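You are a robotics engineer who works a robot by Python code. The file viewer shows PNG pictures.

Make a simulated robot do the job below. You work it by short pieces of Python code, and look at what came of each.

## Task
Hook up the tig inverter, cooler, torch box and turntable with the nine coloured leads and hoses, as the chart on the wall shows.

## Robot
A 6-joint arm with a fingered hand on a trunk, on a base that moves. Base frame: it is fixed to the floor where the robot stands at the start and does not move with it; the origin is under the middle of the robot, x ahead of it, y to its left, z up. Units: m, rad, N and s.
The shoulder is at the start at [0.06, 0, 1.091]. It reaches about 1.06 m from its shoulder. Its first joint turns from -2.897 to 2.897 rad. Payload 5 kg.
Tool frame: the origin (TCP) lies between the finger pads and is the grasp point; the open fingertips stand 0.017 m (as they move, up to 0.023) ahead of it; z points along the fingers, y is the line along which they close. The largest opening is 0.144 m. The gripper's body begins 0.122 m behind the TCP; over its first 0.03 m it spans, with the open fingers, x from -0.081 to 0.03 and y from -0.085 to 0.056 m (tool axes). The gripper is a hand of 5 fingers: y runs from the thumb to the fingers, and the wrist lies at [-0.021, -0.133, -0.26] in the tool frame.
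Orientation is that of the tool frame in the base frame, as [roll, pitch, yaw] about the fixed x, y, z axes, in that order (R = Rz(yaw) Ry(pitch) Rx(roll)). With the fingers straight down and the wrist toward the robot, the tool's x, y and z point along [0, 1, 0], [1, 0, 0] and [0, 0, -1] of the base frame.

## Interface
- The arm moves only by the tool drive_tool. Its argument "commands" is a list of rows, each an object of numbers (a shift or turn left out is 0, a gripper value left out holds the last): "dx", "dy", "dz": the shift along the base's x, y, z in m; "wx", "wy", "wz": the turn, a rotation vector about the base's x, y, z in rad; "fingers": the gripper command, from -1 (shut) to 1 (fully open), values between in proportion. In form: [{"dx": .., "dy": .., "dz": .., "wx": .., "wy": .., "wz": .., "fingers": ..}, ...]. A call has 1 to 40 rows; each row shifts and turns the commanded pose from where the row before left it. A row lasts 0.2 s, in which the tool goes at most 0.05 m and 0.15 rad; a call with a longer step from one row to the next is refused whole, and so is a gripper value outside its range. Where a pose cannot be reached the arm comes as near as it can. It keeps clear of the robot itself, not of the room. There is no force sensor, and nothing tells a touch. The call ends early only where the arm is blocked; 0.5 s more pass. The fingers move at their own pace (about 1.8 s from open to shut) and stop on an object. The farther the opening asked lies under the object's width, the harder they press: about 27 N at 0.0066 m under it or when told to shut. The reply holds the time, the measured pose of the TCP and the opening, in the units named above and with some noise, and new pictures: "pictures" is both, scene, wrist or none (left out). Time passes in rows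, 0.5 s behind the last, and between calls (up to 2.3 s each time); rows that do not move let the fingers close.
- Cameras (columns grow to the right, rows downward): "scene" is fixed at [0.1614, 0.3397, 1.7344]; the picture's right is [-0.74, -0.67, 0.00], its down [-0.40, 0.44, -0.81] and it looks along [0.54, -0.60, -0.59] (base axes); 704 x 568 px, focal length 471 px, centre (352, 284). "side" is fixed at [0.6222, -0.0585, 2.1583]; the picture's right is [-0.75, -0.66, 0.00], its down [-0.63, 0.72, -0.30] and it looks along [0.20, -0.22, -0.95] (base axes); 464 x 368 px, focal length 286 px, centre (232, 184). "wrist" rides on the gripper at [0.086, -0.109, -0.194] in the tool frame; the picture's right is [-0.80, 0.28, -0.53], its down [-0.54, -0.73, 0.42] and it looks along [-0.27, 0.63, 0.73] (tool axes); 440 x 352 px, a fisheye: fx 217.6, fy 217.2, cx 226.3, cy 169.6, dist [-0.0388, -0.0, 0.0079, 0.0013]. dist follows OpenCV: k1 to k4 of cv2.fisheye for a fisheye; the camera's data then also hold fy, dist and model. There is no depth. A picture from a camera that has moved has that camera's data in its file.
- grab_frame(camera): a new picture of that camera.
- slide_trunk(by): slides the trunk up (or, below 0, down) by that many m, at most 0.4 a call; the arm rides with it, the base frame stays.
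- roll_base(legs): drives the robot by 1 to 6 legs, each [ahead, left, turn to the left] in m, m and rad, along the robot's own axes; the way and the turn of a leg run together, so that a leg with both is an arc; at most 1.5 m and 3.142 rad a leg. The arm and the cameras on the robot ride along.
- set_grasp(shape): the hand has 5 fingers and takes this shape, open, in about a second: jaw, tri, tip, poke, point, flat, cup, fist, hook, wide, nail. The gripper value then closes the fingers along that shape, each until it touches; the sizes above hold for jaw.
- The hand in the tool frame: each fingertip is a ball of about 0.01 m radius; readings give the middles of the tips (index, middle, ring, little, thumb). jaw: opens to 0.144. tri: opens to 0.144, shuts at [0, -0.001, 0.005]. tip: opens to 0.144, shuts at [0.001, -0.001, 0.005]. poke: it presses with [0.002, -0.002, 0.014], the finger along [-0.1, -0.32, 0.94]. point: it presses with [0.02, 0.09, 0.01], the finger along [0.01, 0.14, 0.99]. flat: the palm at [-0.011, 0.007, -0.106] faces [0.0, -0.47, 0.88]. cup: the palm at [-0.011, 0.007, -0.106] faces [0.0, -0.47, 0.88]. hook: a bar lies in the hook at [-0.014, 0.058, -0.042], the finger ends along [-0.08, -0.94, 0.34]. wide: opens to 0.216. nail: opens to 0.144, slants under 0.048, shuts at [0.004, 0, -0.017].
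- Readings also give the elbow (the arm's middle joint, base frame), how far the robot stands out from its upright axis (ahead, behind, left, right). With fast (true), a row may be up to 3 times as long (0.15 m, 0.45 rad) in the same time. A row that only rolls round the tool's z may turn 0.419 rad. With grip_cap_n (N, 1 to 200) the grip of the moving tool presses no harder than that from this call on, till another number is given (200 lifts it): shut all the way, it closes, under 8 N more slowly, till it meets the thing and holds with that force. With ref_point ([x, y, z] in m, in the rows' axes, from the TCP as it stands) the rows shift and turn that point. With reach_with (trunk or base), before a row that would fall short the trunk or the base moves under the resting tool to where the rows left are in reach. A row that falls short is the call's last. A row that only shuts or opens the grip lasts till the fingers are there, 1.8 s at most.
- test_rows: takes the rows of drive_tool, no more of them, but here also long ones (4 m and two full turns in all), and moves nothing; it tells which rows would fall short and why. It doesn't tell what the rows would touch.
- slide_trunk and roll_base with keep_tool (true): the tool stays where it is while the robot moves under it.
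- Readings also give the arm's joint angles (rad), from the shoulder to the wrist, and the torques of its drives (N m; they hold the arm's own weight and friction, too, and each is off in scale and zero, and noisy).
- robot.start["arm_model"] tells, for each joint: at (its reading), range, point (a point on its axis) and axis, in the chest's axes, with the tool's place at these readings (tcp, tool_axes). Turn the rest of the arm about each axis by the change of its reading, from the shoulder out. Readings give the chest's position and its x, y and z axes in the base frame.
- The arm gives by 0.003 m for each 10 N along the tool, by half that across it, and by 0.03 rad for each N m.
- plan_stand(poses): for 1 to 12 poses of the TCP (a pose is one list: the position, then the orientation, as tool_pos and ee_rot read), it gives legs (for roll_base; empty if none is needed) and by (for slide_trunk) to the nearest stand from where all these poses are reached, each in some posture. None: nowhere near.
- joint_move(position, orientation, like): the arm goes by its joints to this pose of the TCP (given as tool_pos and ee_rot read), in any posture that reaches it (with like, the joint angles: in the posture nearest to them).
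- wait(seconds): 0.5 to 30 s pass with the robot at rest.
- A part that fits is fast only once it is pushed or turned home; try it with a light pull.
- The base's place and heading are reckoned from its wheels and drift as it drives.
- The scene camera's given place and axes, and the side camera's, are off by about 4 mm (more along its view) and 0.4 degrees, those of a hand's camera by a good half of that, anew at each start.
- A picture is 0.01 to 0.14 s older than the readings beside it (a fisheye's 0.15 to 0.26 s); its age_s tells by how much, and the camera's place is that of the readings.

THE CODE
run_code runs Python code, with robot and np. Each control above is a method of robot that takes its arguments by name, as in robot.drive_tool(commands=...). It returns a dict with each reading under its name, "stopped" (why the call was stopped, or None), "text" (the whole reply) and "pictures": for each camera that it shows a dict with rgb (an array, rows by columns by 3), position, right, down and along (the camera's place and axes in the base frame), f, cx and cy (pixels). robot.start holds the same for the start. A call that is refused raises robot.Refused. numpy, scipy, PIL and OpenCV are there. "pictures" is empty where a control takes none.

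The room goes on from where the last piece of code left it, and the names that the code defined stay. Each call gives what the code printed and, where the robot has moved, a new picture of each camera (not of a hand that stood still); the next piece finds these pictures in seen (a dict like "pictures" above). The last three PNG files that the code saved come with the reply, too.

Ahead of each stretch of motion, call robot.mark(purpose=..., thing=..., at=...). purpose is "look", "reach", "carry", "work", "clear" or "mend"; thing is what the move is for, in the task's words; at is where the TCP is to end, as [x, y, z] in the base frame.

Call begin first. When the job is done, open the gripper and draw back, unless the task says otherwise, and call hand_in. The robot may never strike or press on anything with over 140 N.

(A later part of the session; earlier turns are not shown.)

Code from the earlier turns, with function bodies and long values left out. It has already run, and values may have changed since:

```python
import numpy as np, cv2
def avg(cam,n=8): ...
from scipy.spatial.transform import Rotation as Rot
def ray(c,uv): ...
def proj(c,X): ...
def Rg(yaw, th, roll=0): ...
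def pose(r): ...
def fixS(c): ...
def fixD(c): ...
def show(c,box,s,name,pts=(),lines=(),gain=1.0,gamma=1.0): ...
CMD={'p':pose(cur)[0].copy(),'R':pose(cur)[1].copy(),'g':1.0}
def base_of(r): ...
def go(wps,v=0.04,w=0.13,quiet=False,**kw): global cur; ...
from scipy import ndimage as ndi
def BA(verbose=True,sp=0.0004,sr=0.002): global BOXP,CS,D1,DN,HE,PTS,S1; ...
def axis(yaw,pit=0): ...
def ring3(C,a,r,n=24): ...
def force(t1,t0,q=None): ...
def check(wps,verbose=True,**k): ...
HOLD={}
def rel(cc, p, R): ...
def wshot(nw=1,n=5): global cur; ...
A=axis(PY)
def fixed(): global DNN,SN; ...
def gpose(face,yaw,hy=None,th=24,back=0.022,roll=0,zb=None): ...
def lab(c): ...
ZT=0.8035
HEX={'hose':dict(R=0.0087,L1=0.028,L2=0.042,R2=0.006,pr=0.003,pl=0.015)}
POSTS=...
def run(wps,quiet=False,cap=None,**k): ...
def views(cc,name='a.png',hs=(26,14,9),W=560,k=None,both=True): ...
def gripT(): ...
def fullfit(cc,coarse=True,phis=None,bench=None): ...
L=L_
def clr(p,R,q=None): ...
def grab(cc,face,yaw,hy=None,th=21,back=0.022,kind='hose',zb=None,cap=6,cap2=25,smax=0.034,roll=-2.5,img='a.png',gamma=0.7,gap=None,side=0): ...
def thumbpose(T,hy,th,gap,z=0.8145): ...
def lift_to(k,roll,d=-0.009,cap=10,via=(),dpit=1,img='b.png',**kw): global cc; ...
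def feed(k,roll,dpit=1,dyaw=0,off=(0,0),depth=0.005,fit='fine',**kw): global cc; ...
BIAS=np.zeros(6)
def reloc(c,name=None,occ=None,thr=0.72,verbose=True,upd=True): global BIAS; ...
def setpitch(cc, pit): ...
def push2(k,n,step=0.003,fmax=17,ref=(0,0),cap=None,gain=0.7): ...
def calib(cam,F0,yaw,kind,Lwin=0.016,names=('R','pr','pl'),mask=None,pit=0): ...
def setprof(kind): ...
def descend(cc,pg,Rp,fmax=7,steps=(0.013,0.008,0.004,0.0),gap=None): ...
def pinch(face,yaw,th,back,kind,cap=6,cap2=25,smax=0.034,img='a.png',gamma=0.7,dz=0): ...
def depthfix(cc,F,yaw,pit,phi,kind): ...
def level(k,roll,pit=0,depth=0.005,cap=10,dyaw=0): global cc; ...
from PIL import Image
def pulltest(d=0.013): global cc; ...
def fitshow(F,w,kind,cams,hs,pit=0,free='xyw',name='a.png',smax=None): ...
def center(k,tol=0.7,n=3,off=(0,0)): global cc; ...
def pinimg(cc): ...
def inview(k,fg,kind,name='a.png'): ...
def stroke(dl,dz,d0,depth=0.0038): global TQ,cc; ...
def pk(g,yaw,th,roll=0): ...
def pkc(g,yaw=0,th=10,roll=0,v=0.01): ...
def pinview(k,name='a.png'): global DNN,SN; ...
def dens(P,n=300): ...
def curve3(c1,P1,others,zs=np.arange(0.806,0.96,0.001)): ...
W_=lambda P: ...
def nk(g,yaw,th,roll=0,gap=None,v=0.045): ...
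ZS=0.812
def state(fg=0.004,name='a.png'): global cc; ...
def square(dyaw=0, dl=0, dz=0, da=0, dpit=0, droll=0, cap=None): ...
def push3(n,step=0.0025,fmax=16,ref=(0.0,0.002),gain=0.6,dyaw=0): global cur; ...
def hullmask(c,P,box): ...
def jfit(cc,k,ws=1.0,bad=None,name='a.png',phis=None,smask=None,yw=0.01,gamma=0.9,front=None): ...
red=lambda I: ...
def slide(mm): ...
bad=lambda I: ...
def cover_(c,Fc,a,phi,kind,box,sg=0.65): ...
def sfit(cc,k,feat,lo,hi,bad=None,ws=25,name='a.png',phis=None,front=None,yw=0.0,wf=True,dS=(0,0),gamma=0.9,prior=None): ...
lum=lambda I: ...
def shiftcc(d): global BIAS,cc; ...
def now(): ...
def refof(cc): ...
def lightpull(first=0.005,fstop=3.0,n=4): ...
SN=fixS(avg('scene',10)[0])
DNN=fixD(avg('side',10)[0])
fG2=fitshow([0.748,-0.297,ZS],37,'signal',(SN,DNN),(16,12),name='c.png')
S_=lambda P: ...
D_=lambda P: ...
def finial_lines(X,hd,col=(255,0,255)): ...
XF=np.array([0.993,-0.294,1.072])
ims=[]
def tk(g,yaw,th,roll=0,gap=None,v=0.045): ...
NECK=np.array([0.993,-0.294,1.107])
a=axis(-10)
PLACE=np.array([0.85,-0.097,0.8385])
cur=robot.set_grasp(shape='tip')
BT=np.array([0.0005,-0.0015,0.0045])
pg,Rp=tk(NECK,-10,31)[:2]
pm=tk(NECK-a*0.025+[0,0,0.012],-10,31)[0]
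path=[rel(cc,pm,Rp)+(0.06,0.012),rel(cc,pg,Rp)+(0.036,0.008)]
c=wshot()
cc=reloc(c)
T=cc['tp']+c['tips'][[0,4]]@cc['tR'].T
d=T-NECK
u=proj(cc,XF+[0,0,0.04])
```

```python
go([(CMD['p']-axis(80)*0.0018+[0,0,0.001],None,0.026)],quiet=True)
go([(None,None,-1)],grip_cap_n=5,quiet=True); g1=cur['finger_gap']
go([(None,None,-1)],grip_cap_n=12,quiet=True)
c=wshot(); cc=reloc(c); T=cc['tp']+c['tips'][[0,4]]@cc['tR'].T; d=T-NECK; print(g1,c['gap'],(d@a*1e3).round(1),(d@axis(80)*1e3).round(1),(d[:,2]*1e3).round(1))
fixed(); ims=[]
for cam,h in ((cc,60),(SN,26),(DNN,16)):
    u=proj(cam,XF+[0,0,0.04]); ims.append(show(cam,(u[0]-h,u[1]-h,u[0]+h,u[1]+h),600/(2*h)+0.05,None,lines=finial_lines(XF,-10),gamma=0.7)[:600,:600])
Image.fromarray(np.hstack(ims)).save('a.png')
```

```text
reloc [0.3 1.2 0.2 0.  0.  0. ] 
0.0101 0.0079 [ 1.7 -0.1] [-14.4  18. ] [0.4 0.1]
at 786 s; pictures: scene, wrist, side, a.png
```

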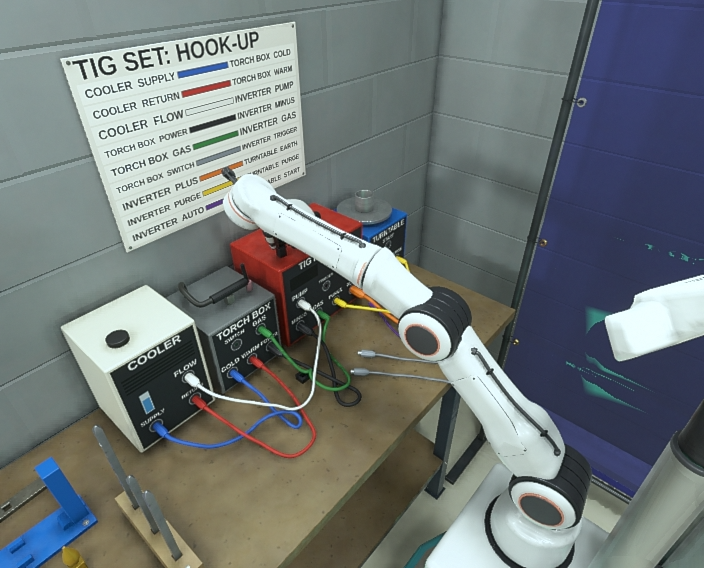

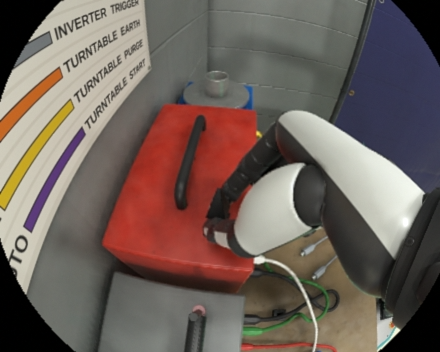

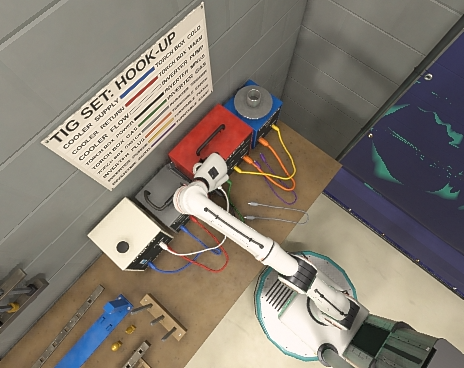

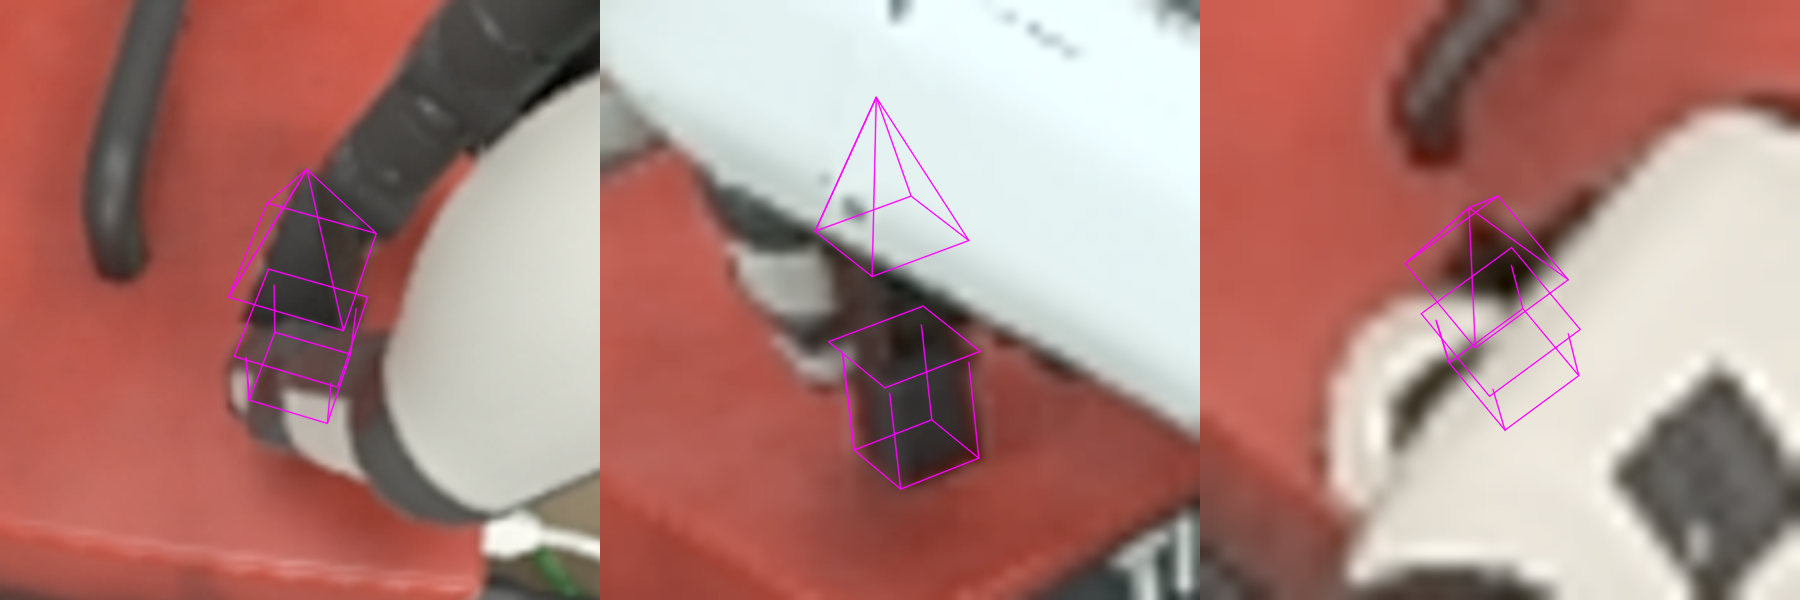

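```python
FB=cc['tR'].T@(XF-cc['tp']); RF=cc['tR'].copy(); cF=cc
def fpose(X,dyaw):
    R=Rot.from_euler('z',dyaw,degrees=True).as_matrix()@RF; return np.array(X)-R@FB,R
XP=np.array([0.85,-0.097,ZT]); DY=-19
robot.mark(purpose='carry',thing='finial back to its place on the bench',at=fpose(XP,DY)[0].tolist())
path=[rel(cc,*fpose(XF+[0,0,0.015],0))+(-1,0.012),rel(cc,*fpose([0.94,-0.28,1.105],0))+(None,0.035),rel(cc,*fpose([0.865,-0.2,1.07],-8))+(None,0.04),rel(cc,*fpose([0.85,-0.103,0.96],DY))+(None,0.04),rel(cc,*fpose(XP+[0,0,0.075],DY))+(None,0.03)]
run(path,up=1,down=2,sm=0.02)
c=wshot(); cc=reloc(c); Xn=cc['tp']+cc['tR']@FB; print(Xn,c['gap'],c['tips'][[0,4]],cF['tips'][[0,4]])
fixed(); ims=[]
for cam,h in ((cc,60),(SN,34),(DNN,22)):
    u=proj(cam,Xn+[0,0,0.03]); ims.append(show(cam,(u[0]-h,u[1]-h,u[0]+h,u[1]+h),600/(2*h)+0.05,None,lines=finial_lines(Xn,-10+DY)+[(ring3(XP,np.array([0,0.01,1.]),0.014),(0,255,0))],gamma=0.7)[:600,:600])
Image.fromarray(np.hstack(ims)).save('a.png')
```

```text
rows 14 ikerr 0.0000 jump 0.16 marg 0.64 qend [-0.53  0.63  1.25 -1.41  2.05  2.19] clear {}
t789.6 tcp [ 0.8456 -0.0976  0.9162] err mm [ 0.5  1.8 -0.4] rot [-0.1 -0.3 -0.4] gap 0.0084 q [-0.53  0.63  1.24 -1.42  2.05  2.2 ]
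reloc [ 0.4  0.8  0.3  0.4 -0.1 -0. ] SWITCH:0.90(0.0,0.1) TRIGGER:0.77(0.1,-0.1)
[ 0.8487 -0.0972  0.8775] 0.0079 [[ 0.0014  0.0129  0.0062]
 [ 0.001  -0.0174  0.0036]] [[ 0.0014  0.0142  0.0055]
 [-0.0003 -0.0182  0.0048]]
at 790 s; pictures: scene, wrist, side, a.png
```

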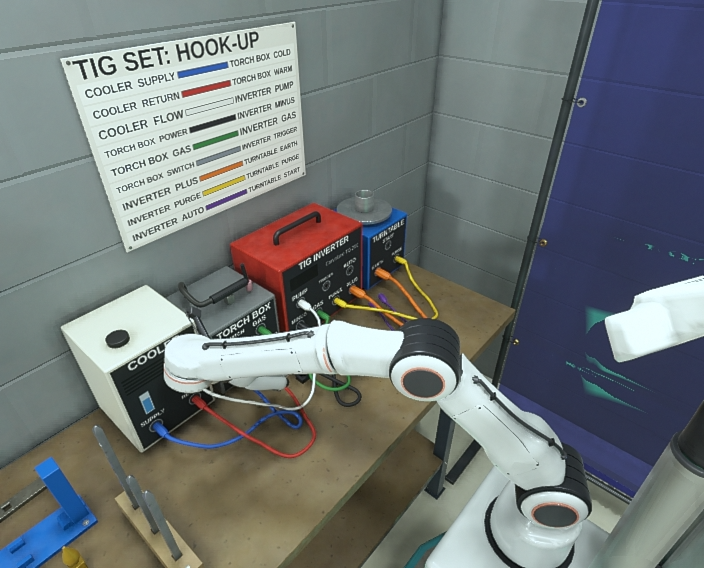

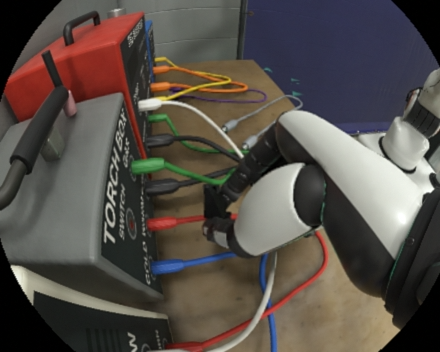

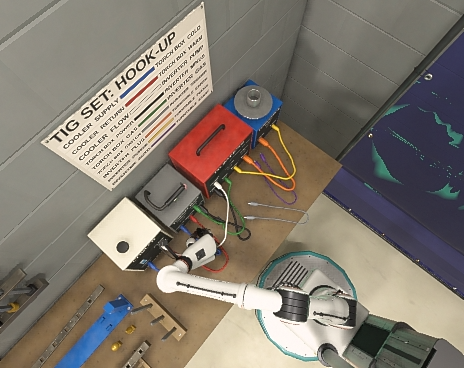

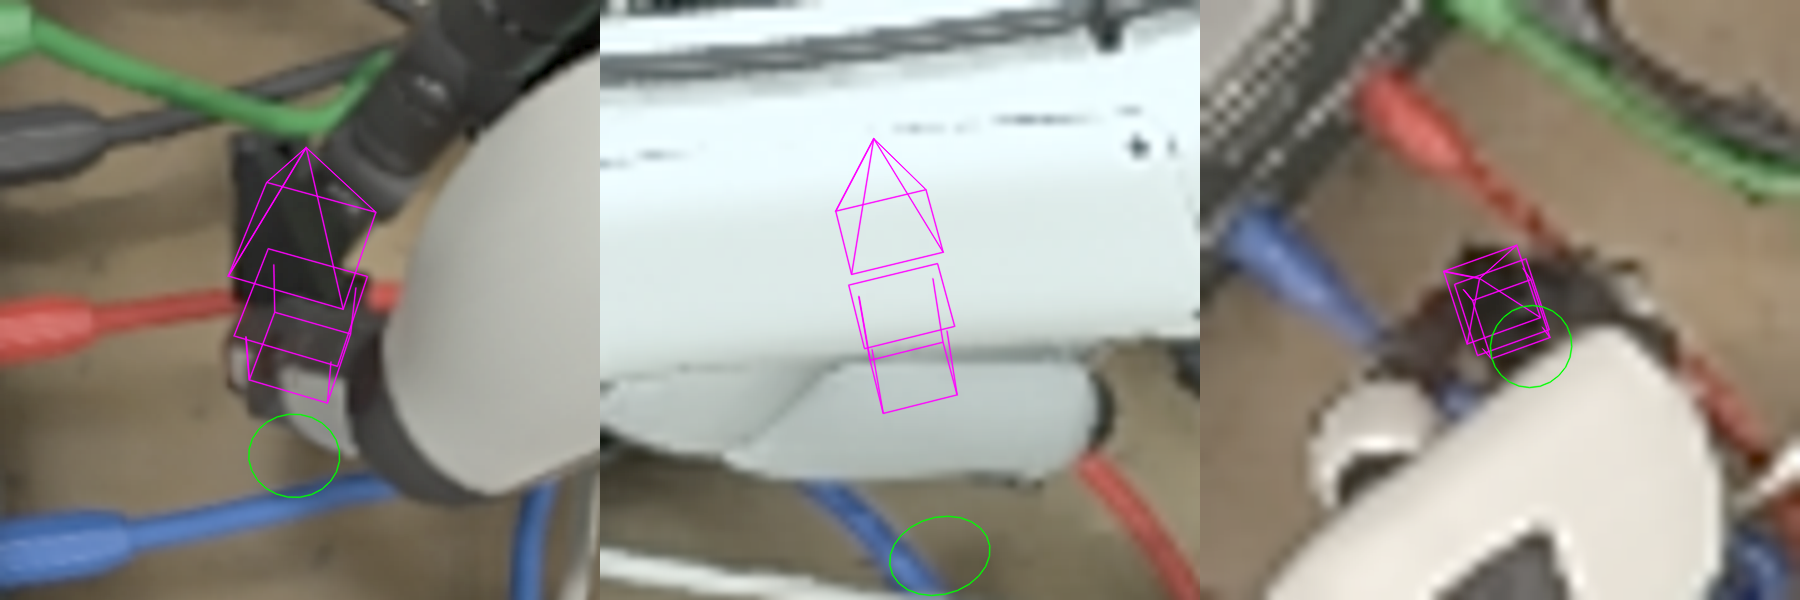

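```python
c9=wshot(0,14); c9=reloc(c9,verbose=False,upd=False)
col=[([np.array([0.838,-0.2015,z])+0.012*np.array([i,j,0]) for i,j in ((1,1),(1,-1),(-1,-1),(-1,1),(1,1))],(0,255,255)) for z in (ZT,ZT+0.015)]
b=(190,170,245,235)
Image.fromarray(np.hstack([show(cF,b,11,None,gamma=0.6,gain=2.2),show(c9,b,11,None,gamma=0.6,gain=2.2),show(c9,b,11,None,gamma=0.6,gain=2.2,lines=finial_lines(Xn,-10+DY)+col)])).save('a.png')
```

```text
at 790 s; pictures: a.png
```

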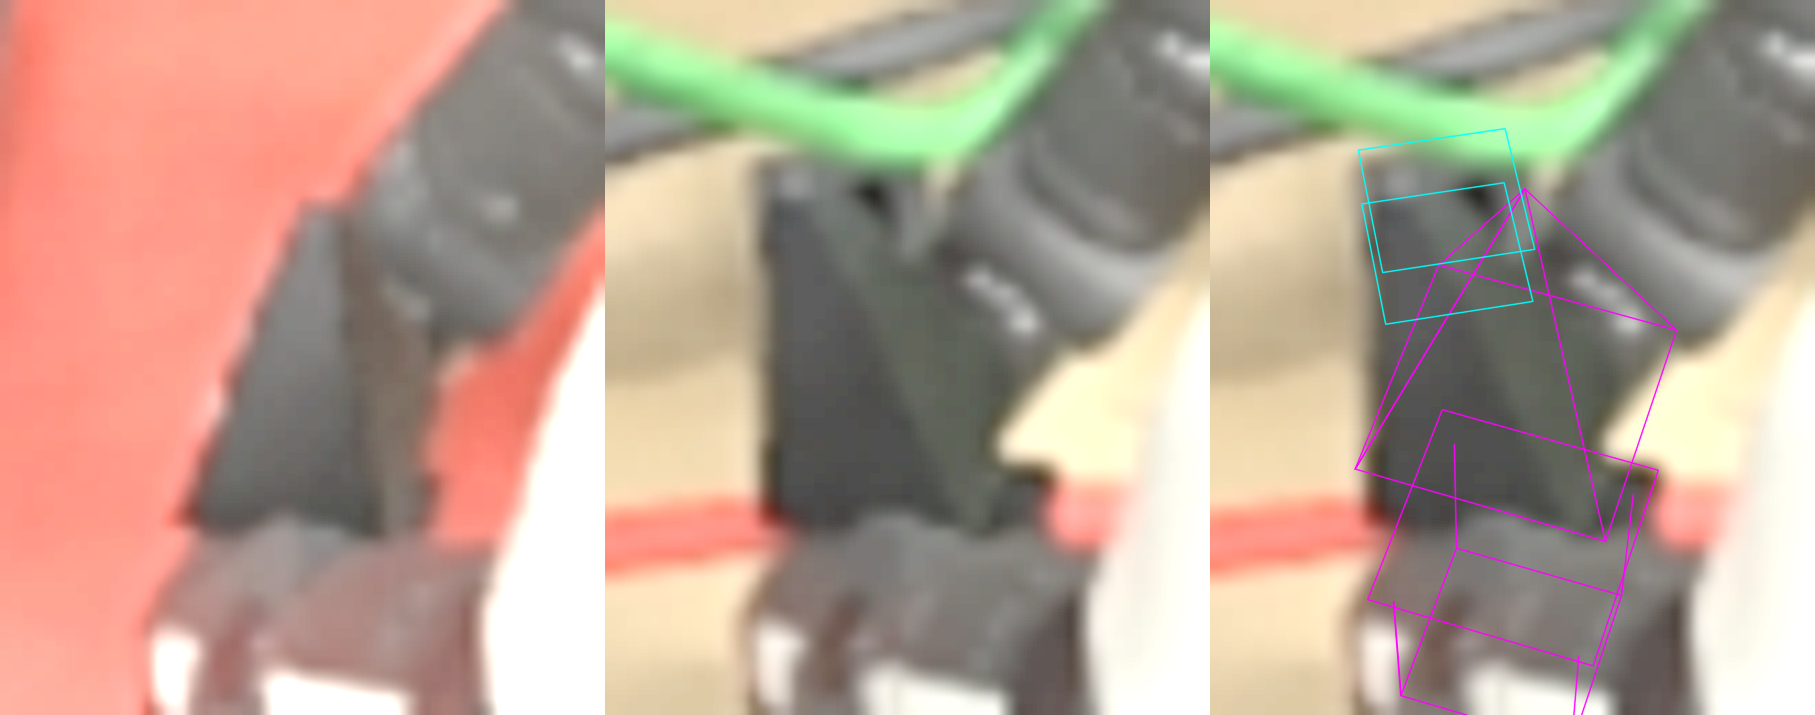

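```python
def tipdir(cc,uv,r=0.0545):
    G=(cc['tp']+cc['tips'][[0,4]]@cc['tR'].T).mean(0); o,d=ray(cc,uv); b=(G-o)@d; t=b-np.sqrt(r*r-((G-o)@(G-o)-b*b)); v=(o+d*t-G)/r
    a=cc['tR'][:,1]*[1,1,0]; a/=np.linalg.norm(a); f=np.cross([0,0,1],a); print('tilt fwd %.1f left %.1f'%(np.degrees(np.arcsin(v@f)),np.degrees(np.arcsin(-v@a)))); return G,v
tipdir(cF,(219.3,188.5)); G,v=tipdir(c9,(206.8,186.4))
Q=Rot.align_vectors([[0,0,1.]],[v])[0]; R2=Q.as_matrix()@c9['tR']; Bt=c9['tips'][[0,4]].mean(0)
q0=np.array(cur['joint angles']); Gp=XP+[0,0,0.035]; p2=Gp-R2@Bt; print(clr(p2,R2)); print((p2+np.array(cur['fingertips'])@R2.T).round(3))
```

```text
tilt fwd -1.6 left -1.2
tilt fwd 10.0 left 0.1
(array([-0.5822,  0.688 ,  0.    ,  1.4226, -1.4202,  1.8388,  2.6075]), np.float64(1.14421623076196e-11), 'cam-cool', 76)
[[ 0.843 -0.111  0.838]
 [ 0.792 -0.064  0.895]
 [ 0.772 -0.048  0.887]
 [ 0.757 -0.039  0.881]
 [ 0.857 -0.083  0.839]]
at 790 s; pictures: none, as the robot has not moved
```

```python
v0=np.array(tipdir(cF,(219.3,188.5))[1]); v0=Rot.from_euler('z',DY,degrees=True).apply(v0)
Q=Rot.align_vectors([v0],[v])[0]; R2=Q.as_matrix()@c9['tR']; cc=c9
path=[rel(cc,Gp+[0,0,0.06]-R2@Bt,R2)+(-1,0.012),rel(cc,Gp+[0,0,0.014]-R2@Bt,R2)+(None,0.012)]; assert check(path); go(path,w=0.07,grip_cap_n=15)
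cc=reloc(wshot(1,12)); print(cc['gap'],(cc['tp']+cc['tips'][[0,4]]@cc['tR'].T).round(4)); fixed()
b=(185,165,245,235); u=proj(DNN,XP); u2=proj(SN,XP)
Image.fromarray(np.hstack([show(cc,b,10,None,gamma=0.6,gain=2.2),show(SN,(u2[0]-50,u2[1]-50,u2[0]+50,u2[1]+50),7,None,gamma=0.8)[:700],show(DNN,(u[0]-25,u[1]-25,u[0]+25,u[1]+25),14,None,gamma=0.8)[:700]])).save('a.png')
```

```text
tilt fwd -1.6 left -1.2
rows 6 ikerr 0.0000 jump 0.17 marg 0.37 qend [-0.58  0.65  1.46 -1.43  1.82  2.63] clear {}
t791.9 tcp [ 0.8453 -0.0979  0.8566] err mm [1.6 2.4 1.5] rot [-0.1 -0.2 -0. ] gap 0.0054 q [-0.58  0.65  1.44 -1.43  1.83  2.63]
reloc [ 0.7  0.9  0.3 -0.7  0.2  1.6] TRIGGER:0.76(0.1,-0.1) AUTO:0.81(0.1,-0.1) START:0.80(0.1,0.3)
0.0048 [[ 0.8455 -0.1107  0.8535]
 [ 0.8567 -0.0833  0.8541]]
at 792 s; pictures: scene, wrist, side, a.png
```

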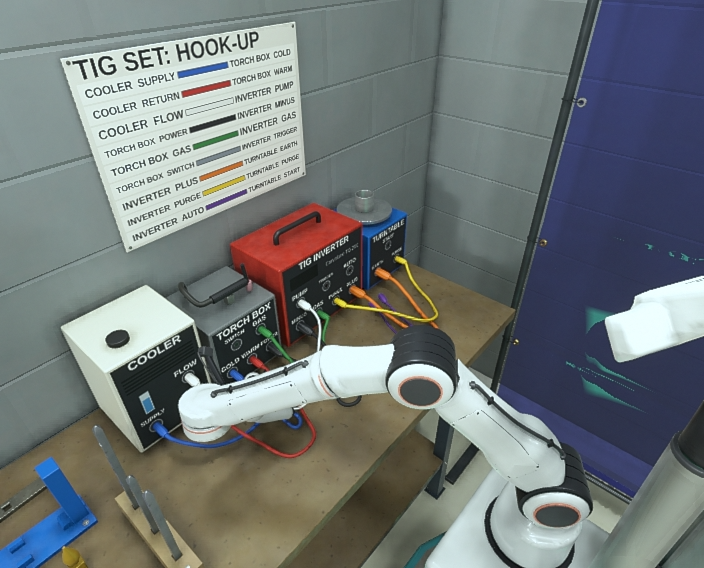

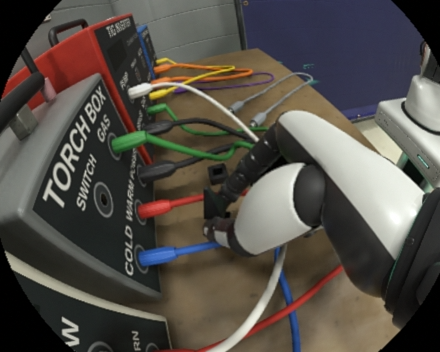

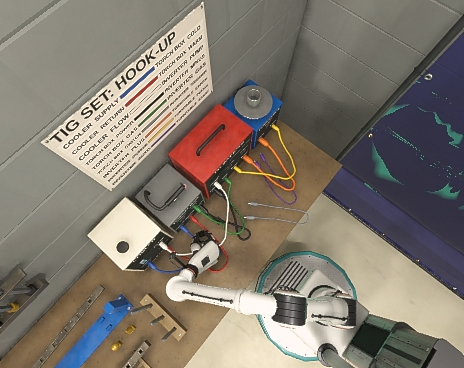

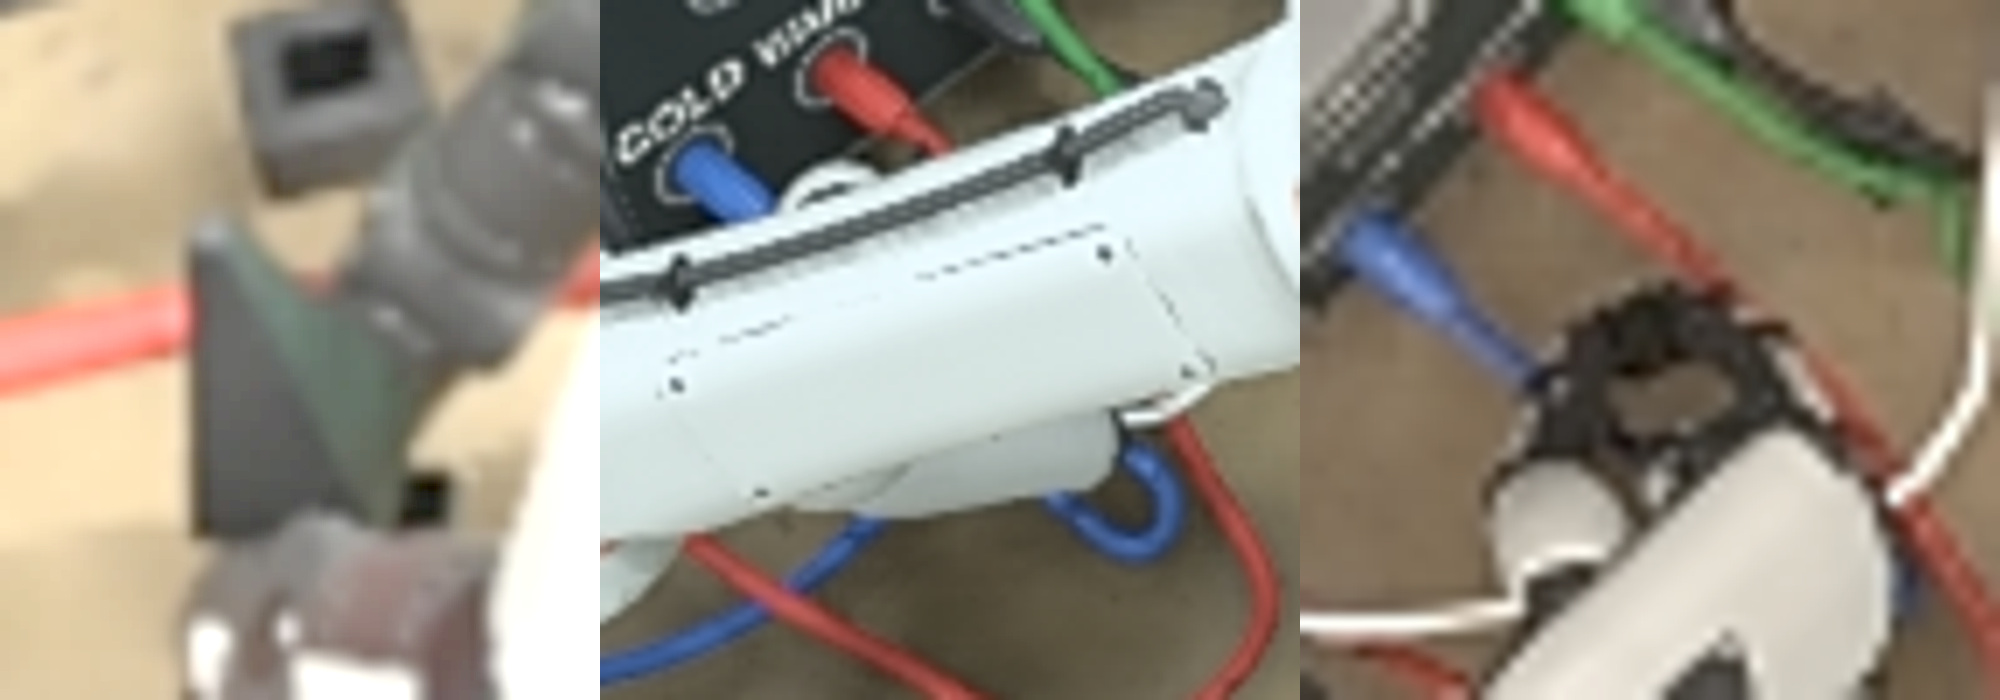

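```python
tipdir(cc,(205.8,187.1)); t0=cc['tq']
for dz in (0.009,0.003,0.0022,0.0018,0.0015):
    go([(CMD['p']-[0,0,dz],None,-1,0.005)],quiet=True); f=force(cur['joint torques'],t0); p,R=pose(cur); T=p+BIAS[:3]+np.array(cur['fingertips'])[[0,4]]@R.T; print(f,T.mean(0).round(4),cur['finger_gap'])
    if f[2]>3: break
cc=reloc(wshot(1,12)); print(force(cc['tq'],t0),cc['gap'],(cc['tp']+cc['tips'][[0,4]]@cc['tR'].T).round(4)); fixed()
Image.fromarray(np.hstack([show(cc,b,10,None,gamma=0.6,gain=2.2),show(DNN,(u[0]-25,u[1]-25,u[0]+25,u[1]+25),14,None,gamma=0.8)[:700]])).save('a.png')
```

```text
tilt fwd -1.2 left -0.6
[ 2.2 -0.1 -0.1] [ 0.8517 -0.0979  0.8449] 0.0048
[ 1.8 -0.2  1.1] [ 0.8505 -0.0983  0.842 ] 0.0048
[ 2.  -0.   0.4] [ 0.8509 -0.0978  0.8388] 0.0047
[0.7 0.1 2. ] [ 0.8504 -0.0994  0.8385] 0.0055
[-0.8 -0.4  6. ] [ 0.8505 -0.0974  0.8368] 0.0058
reloc [ 0.6  0.2  1.2  0.1 -0.4  0.5] SWITCH:0.97(0.0,0.1) AUTO:0.88(0.1,0.0)
[0.3 0.8 4. ] 0.0043 [[ 0.8451 -0.1115  0.838 ]
 [ 0.8579 -0.0859  0.8375]]
at 796 s; pictures: scene, wrist, side, a.png
```

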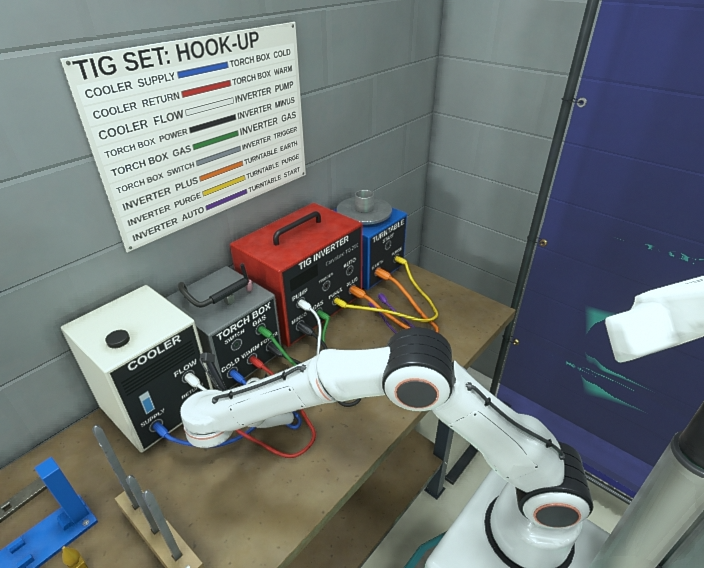

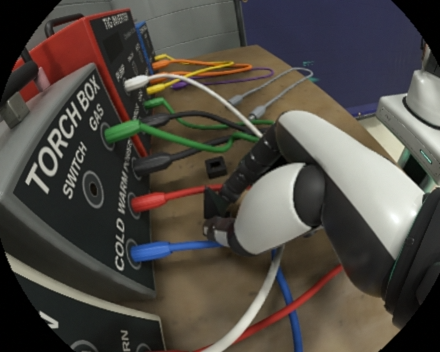

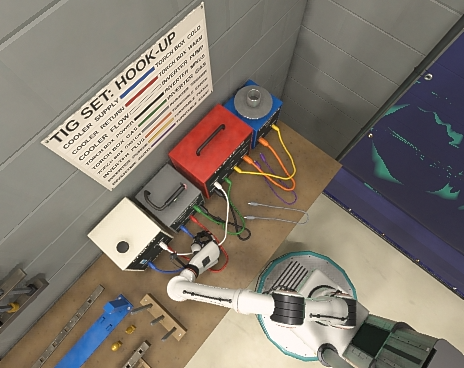

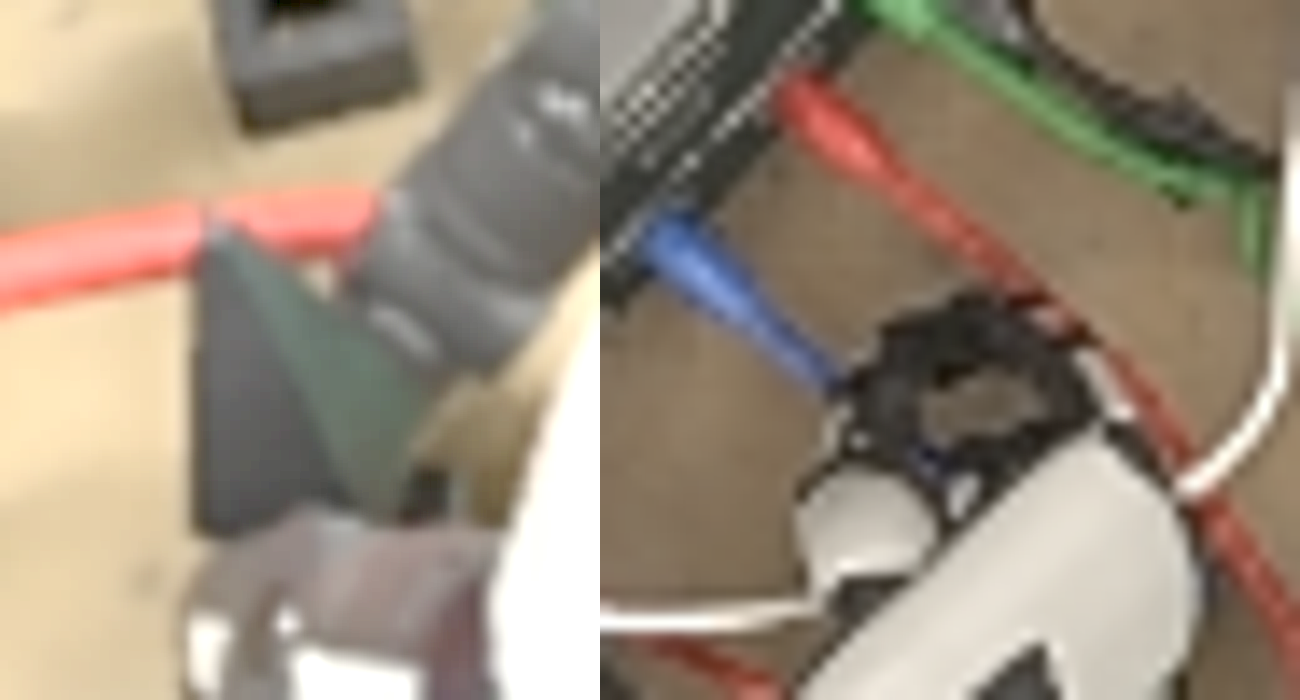

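```python
z=CMD['R'][:,2]; p0=CMD['p']+[0,0,0.001]
robot.mark(purpose='clear',thing='finial',at=(p0-z*0.07).tolist())
go([(p0,None,0.012),(None,None,0.02),(None,None,0.028),(None,None,0.036)],quiet=True); print(cur['finger_gap'])
F2,w2=fG2[0].copy(),fG2[1]; TH=20; BK=0.0225; HY=w2-8
pg,Rp=gpose(F2,w2,HY,TH,BK,-2.5,0.8112); pg=pg-0.002*axis(HY+90)
robot.mark(purpose='reach',thing='grey plug',at=pg.tolist())
path=[(p0-z*0.03,None,None,0.009),(p0-z*0.07+[0,0,0.015],None,None,0.02),tk([0.775,-0.12,0.96],-15,33,0,0.05),(pg+[-0.005,0.02,0.115],Rg(HY-10,22,-2.5),0.06,0.04)]
run(path,up=1,down=2,sm=0.008)
cur=robot.set_grasp(shape='nail'); CMD['g']=1.0
c=wshot(); cc=reloc(c); fixed(); ims=[]; XF=np.array([0.8512,-0.0985,ZT])
for cam,h in ((SN,34),(DNN,22)):
    u=proj(cam,XF+[0,0,0.03]); ims.append(show(cam,(u[0]-h,u[1]-h,u[0]+h,u[1]+h),600/(2*h)+0.05,None,lines=finial_lines(XF,-10+DY),gamma=0.7)[:600,:600])
Image.fromarray(np.hstack(ims)).save('a.png')
```

```text
0.0439
rows 15 ikerr 0.0000 jump 0.20 marg 0.27 qend [-0.07 -0.2   2.29 -1.14  0.81  1.81] clear {}
t802.2 tcp [ 0.7335 -0.2945  0.9113] err mm [ 4.6 -0.6  2.3] rot [ 0.2 -0.1 -0.2] gap 0.0601 q [-0.08 -0.2   2.28 -1.14  0.82  1.81]
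reloc [-0.   0.4  0.4  0.3  0.6 -2.6] TRIGGER:0.97(0.1,-0.1) AUTO:0.94(-0.1,-0.0) START:0.90(-0.1,-0.0)
at 807 s; pictures: scene, wrist, side, a.png
```

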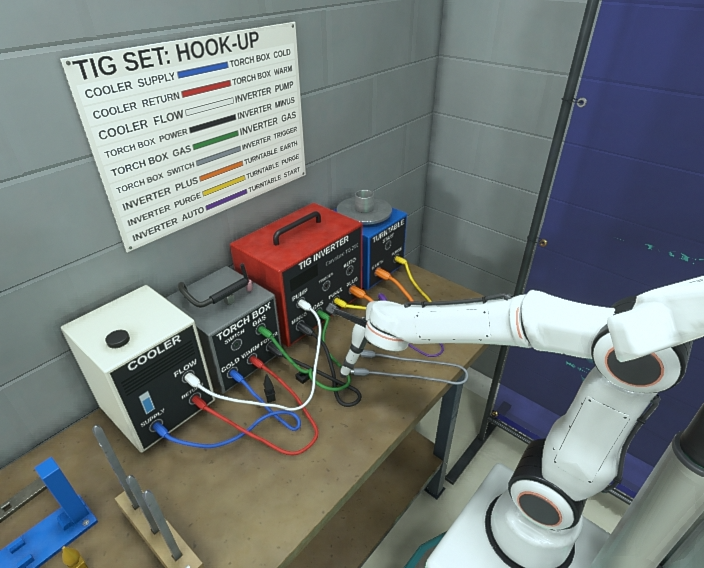

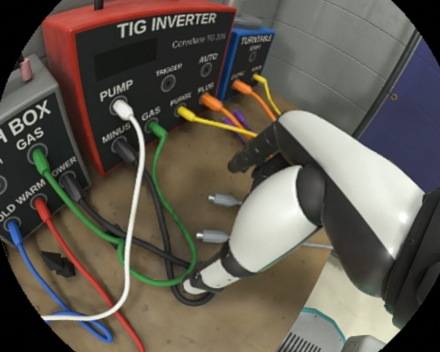

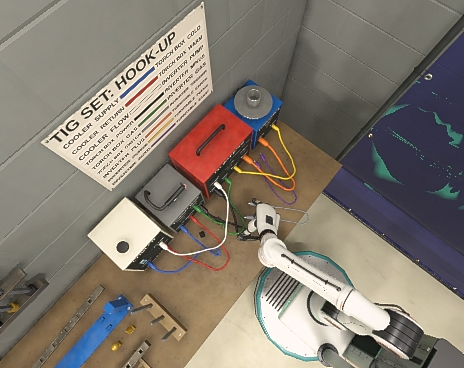

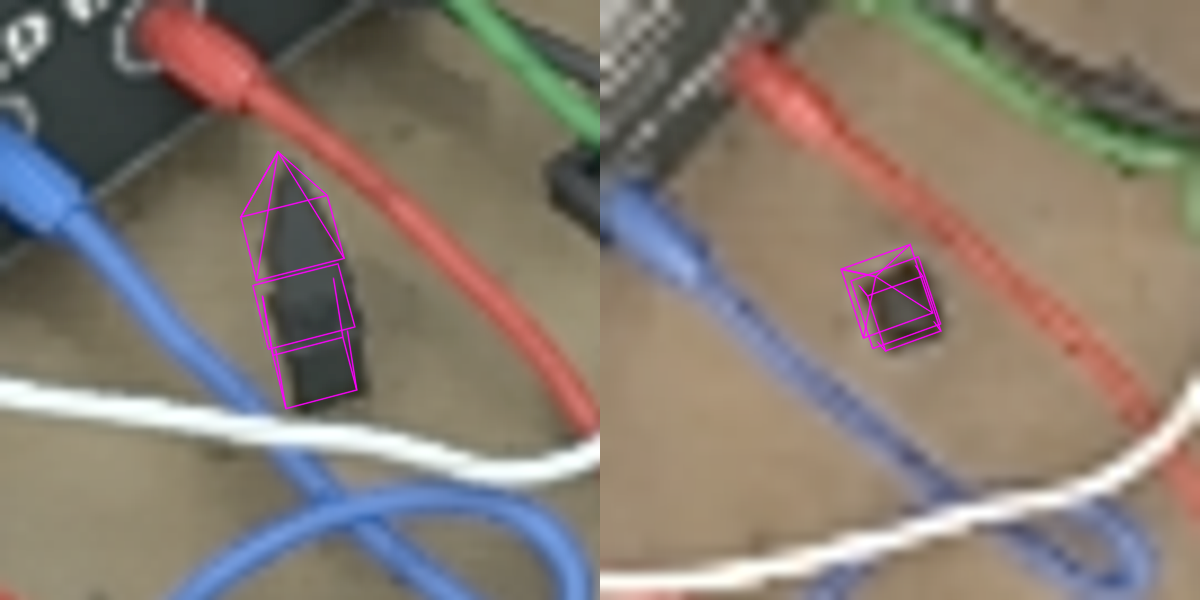

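```python
POSTS['finial']=(np.array([0.85,-0.1,0.895]),0.016); print(cur['chest position']); bb=base_of(cur)
f=fitshow(F2,w2,'signal',(cc,),(30,),name='b.png'); F2,w2=(f[0]+F2)/2,(f[1]+w2)/2; HY=w2-7
pg,Rp=gpose(F2,w2,HY,TH,BK,-2.5,0.8112); pg=pg-0.002*axis(HY+90)
path=[rel(cc,pg+[0,0,0.06],Rp)+(0.05,0.012),rel(cc,pg+[0,0,0.02],Rp)+(0.03,0.012)]; assert check(path); go(path)
c=wshot(); cc=reloc(c); f=fitshow(F2,w2,'signal',(cc,),(35,),name='a.png'); print(c['gap'])
```

```text
[0.1632, -0.2382, 0.9513]
(array([ 0.7469, -0.2991,  0.812 ]), np.float64(39.845950389451666), 0.0, np.float64(5.468192844944437))
rows 10 ikerr 0.0000 jump 0.08 marg 0.15 qend [ 0.06 -0.05  2.41 -1.44  0.43  2.12] clear {}
t811.7 tcp [ 0.7306 -0.3111  0.8125] err mm [0.4 3.1 1.3] rot [0.4 0.1 0. ] gap 0.0323 q [ 0.06 -0.06  2.41 -1.41  0.43  2.1 ]
reloc [ 0.2  0.4  0.7  0.1 -0.6 -0.2] TRIGGER:0.97(0.0,0.1) AUTO:0.96(0.0,0.0) START:0.94(-0.0,-0.1)
(array([ 0.7466, -0.2985,  0.812 ]), np.float64(41.29317715170201), 0.0, np.float64(4.563002344062927))
0.0303
at 812 s; pictures: scene, wrist, side, b.png, a.png
```

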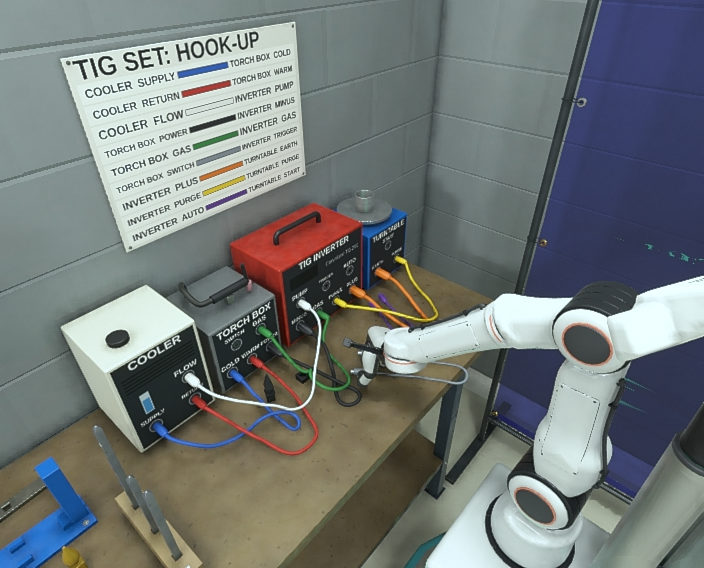

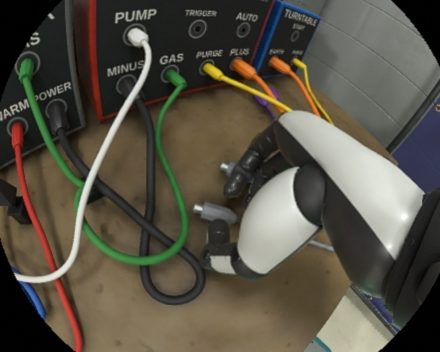

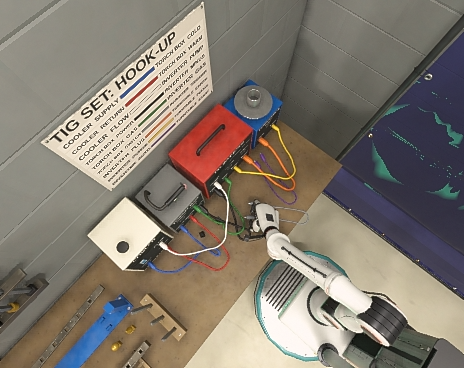

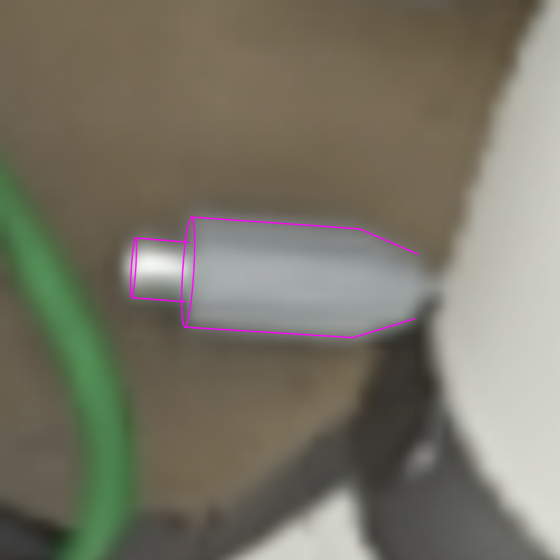

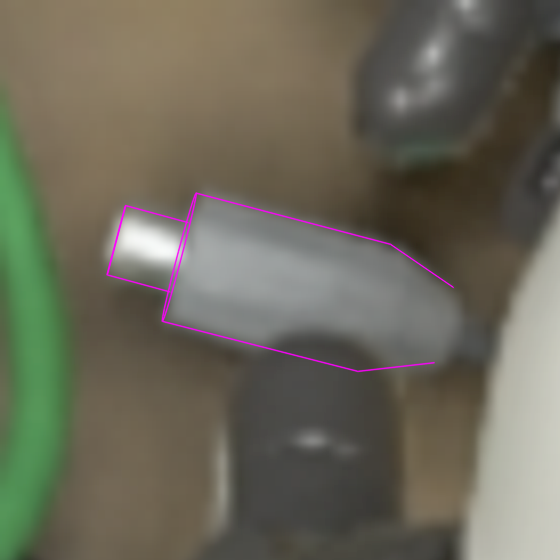

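```python
F2=np.array([0.7467,-0.2987,ZS]); w2=40.5
pg,Rp=gpose(F2,w2,HY,TH,BK,-2.5,0.8116); pg=pg-0.002*axis(HY+90)
descend(cc,pg,Rp,steps=(0.007,0.002,0.0),fmax=3)
tp,tR=pose(cur); T=tp+BIAS[:3]/0.85+np.array(cur['fingertips'])[[0,4]]@tR.T; d=T.mean(0)-F2; print(T.round(4),d@axis(w2),d@axis(w2+90))
if T[:,2].mean()<0.8138 and abs(d@axis(w2)+BK)<0.0025: cc=pinch(F2,w2,TH,BK,'signal',cap=6,cap2=22,smax=0.03,gamma=0.8)
```

```text
[ 3.3 -1.5 -2.4] [0.8159 0.8169]
[ 5.4 -0.2 -3.7] [0.8102 0.8113]
[0.3 1.6 3.6] [0.8097 0.8107]
[[ 0.7464 -0.3382  0.8104]
 [ 0.7167 -0.2941  0.8114]] -0.022873117251070215 -0.0034228663269380726
gap 0.0141 0.0111 tips z [0.8119 0.8133]
bench: dz bias 1.3 dyaw 6.0
bench: dz bias 1.3 dyaw 6.0
fit 1.64 F [19.6  4.3 17.1] yaw 7.2 (tips 1.1) pit 0.2 phi 38 contact [7.6 7.6] back 21.9 sink 0.6
at 817 s; pictures: scene, wrist, side, a.png
```

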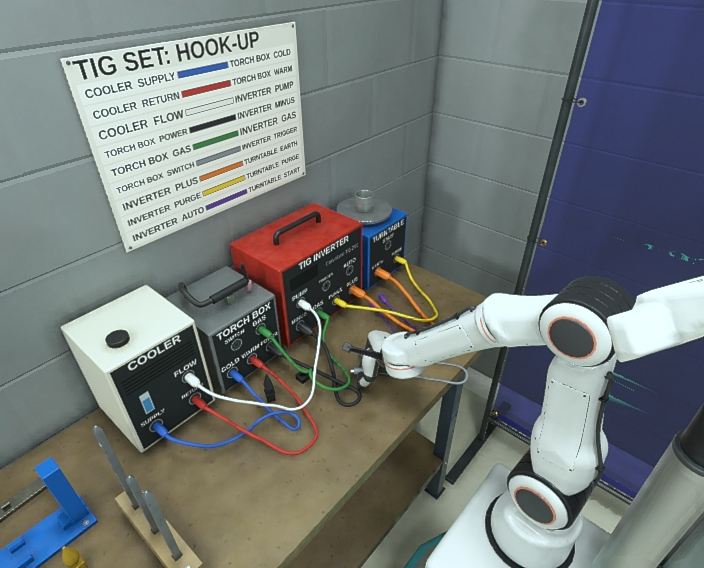

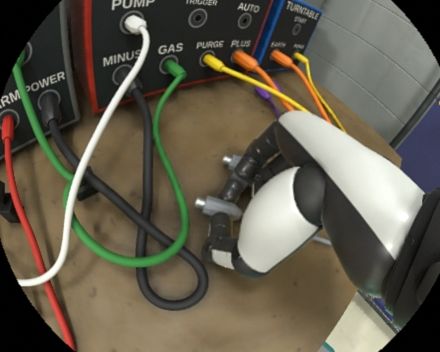

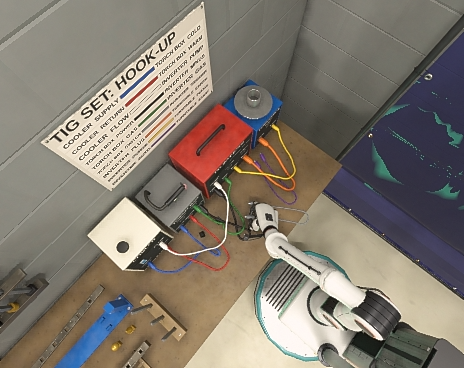

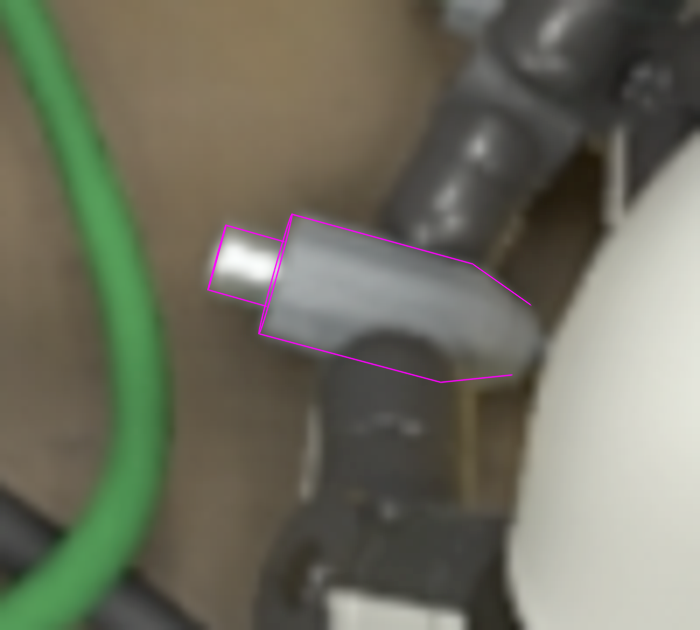

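```python
KIND={'SUPPLY':'hose','RETURN':'hose','COLD':'hose','WARM':'hose','TGAS':'hose','IGAS':'hose','IPURGE':'hose','TPURGE':'hose','POWER':'power','MINUS':'power','PLUS':'power','EARTH':'power'}
def replug(cc,names,s0=0.012,s1=0.027):
    out=[]; img=lab(cc)
    for kk in names:
        kind=KIND.get(kk,'signal'); R=HEX[kind]['R']*0.945; ds=np.arange(-4,4.01,0.1)*1e-3; sc=[]
        for d in ds:
            best=0
            for dr in (-0.0005,0,0.0005):
                C=PTS[kk]-L*d-A*np.linspace(s0,s1,12)[:,None]; n=np.cross(A,C-cc['position']); n/=np.linalg.norm(n,axis=1)[:,None]; t=0
                for sg in (1,-1):
                    u=proj(cc,C+sg*n*(R+dr)); e=proj(cc,C+sg*n*(R+dr+0.001))-u; e/=np.linalg.norm(e,axis=1)[:,None]; U=np.vstack([u+0.6*e,u-0.6*e])
                    v=np.stack([ndi.map_coordinates(img[...,j],[U[:,1]-.5,U[:,0]-.5],order=3,mode='nearest',prefilter=False) for j in range(3)],1); t+=np.mean(np.sqrt(np.linalg.norm((v[:12]-v[12:])*[1,1.5,1.5],axis=1)+1))
                best=max(best,t)
            sc.append(best)
        out.append(ds[np.argmax(sc)]); print(kk,'%.1f (%.1f)'%(out[-1]*1e3,max(sc)),end=' | ')
    print(); return np.median(out)
HOLD.update(zb=0.001,dyaw=5); k='SWITCH'; ROLL=10
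HB=dict(HOLD); PI0=pinimg(cc)
via=[nk([0.724,-0.31,0.88],30,20,0,-1,0.03),nk([0.735,-0.25,0.97],18,20,3,-1),nk([0.77,-0.115,0.985],0,20,7,-1,0.04),nk([0.85,-0.091,0.962],-5,20,9,-1,0.03)]
lift_to(k,ROLL,d=-0.010,cap=14,via=via,dpit=0,zo=0.005,thing='grey plug to SWITCH',fit='fine',gamma=0.8)
print(PI0,pinimg(cc)); SN=fixS(avg('scene',10)[0]); DNN=fixD(avg('side',5)[0]); views(cc,k=k); replug(cc,['FLOW','RETURN','SUPPLY','COLD'])
```

```text
rings 0 corr [0.  0.1 0.5] gap 0.0109 fit 4.81 F [19.6  4.1 17.3] yaw 4.4 (tips 0.4) pit 2.5 phi 48 contact [8.1 8.1] back 21.1 sink -0.0
SWITCH tip depth -10.2 left -2.1 up -2.5 mm | yaw -3.2 pit 1.6 | face gap 19.0
(array([195.9961, 201.7901]), array([204.3359, 204.1482])) (array([196.1857, 200.998 ]), array([204.3743, 203.8509]))
FLOW -0.4 (15.6) | RETURN -2.6 (11.3) | SUPPLY -4.0 (2.6) | COLD 0.1 (10.4) |
at 822 s; pictures: scene, wrist, side, b.png, a.png
```

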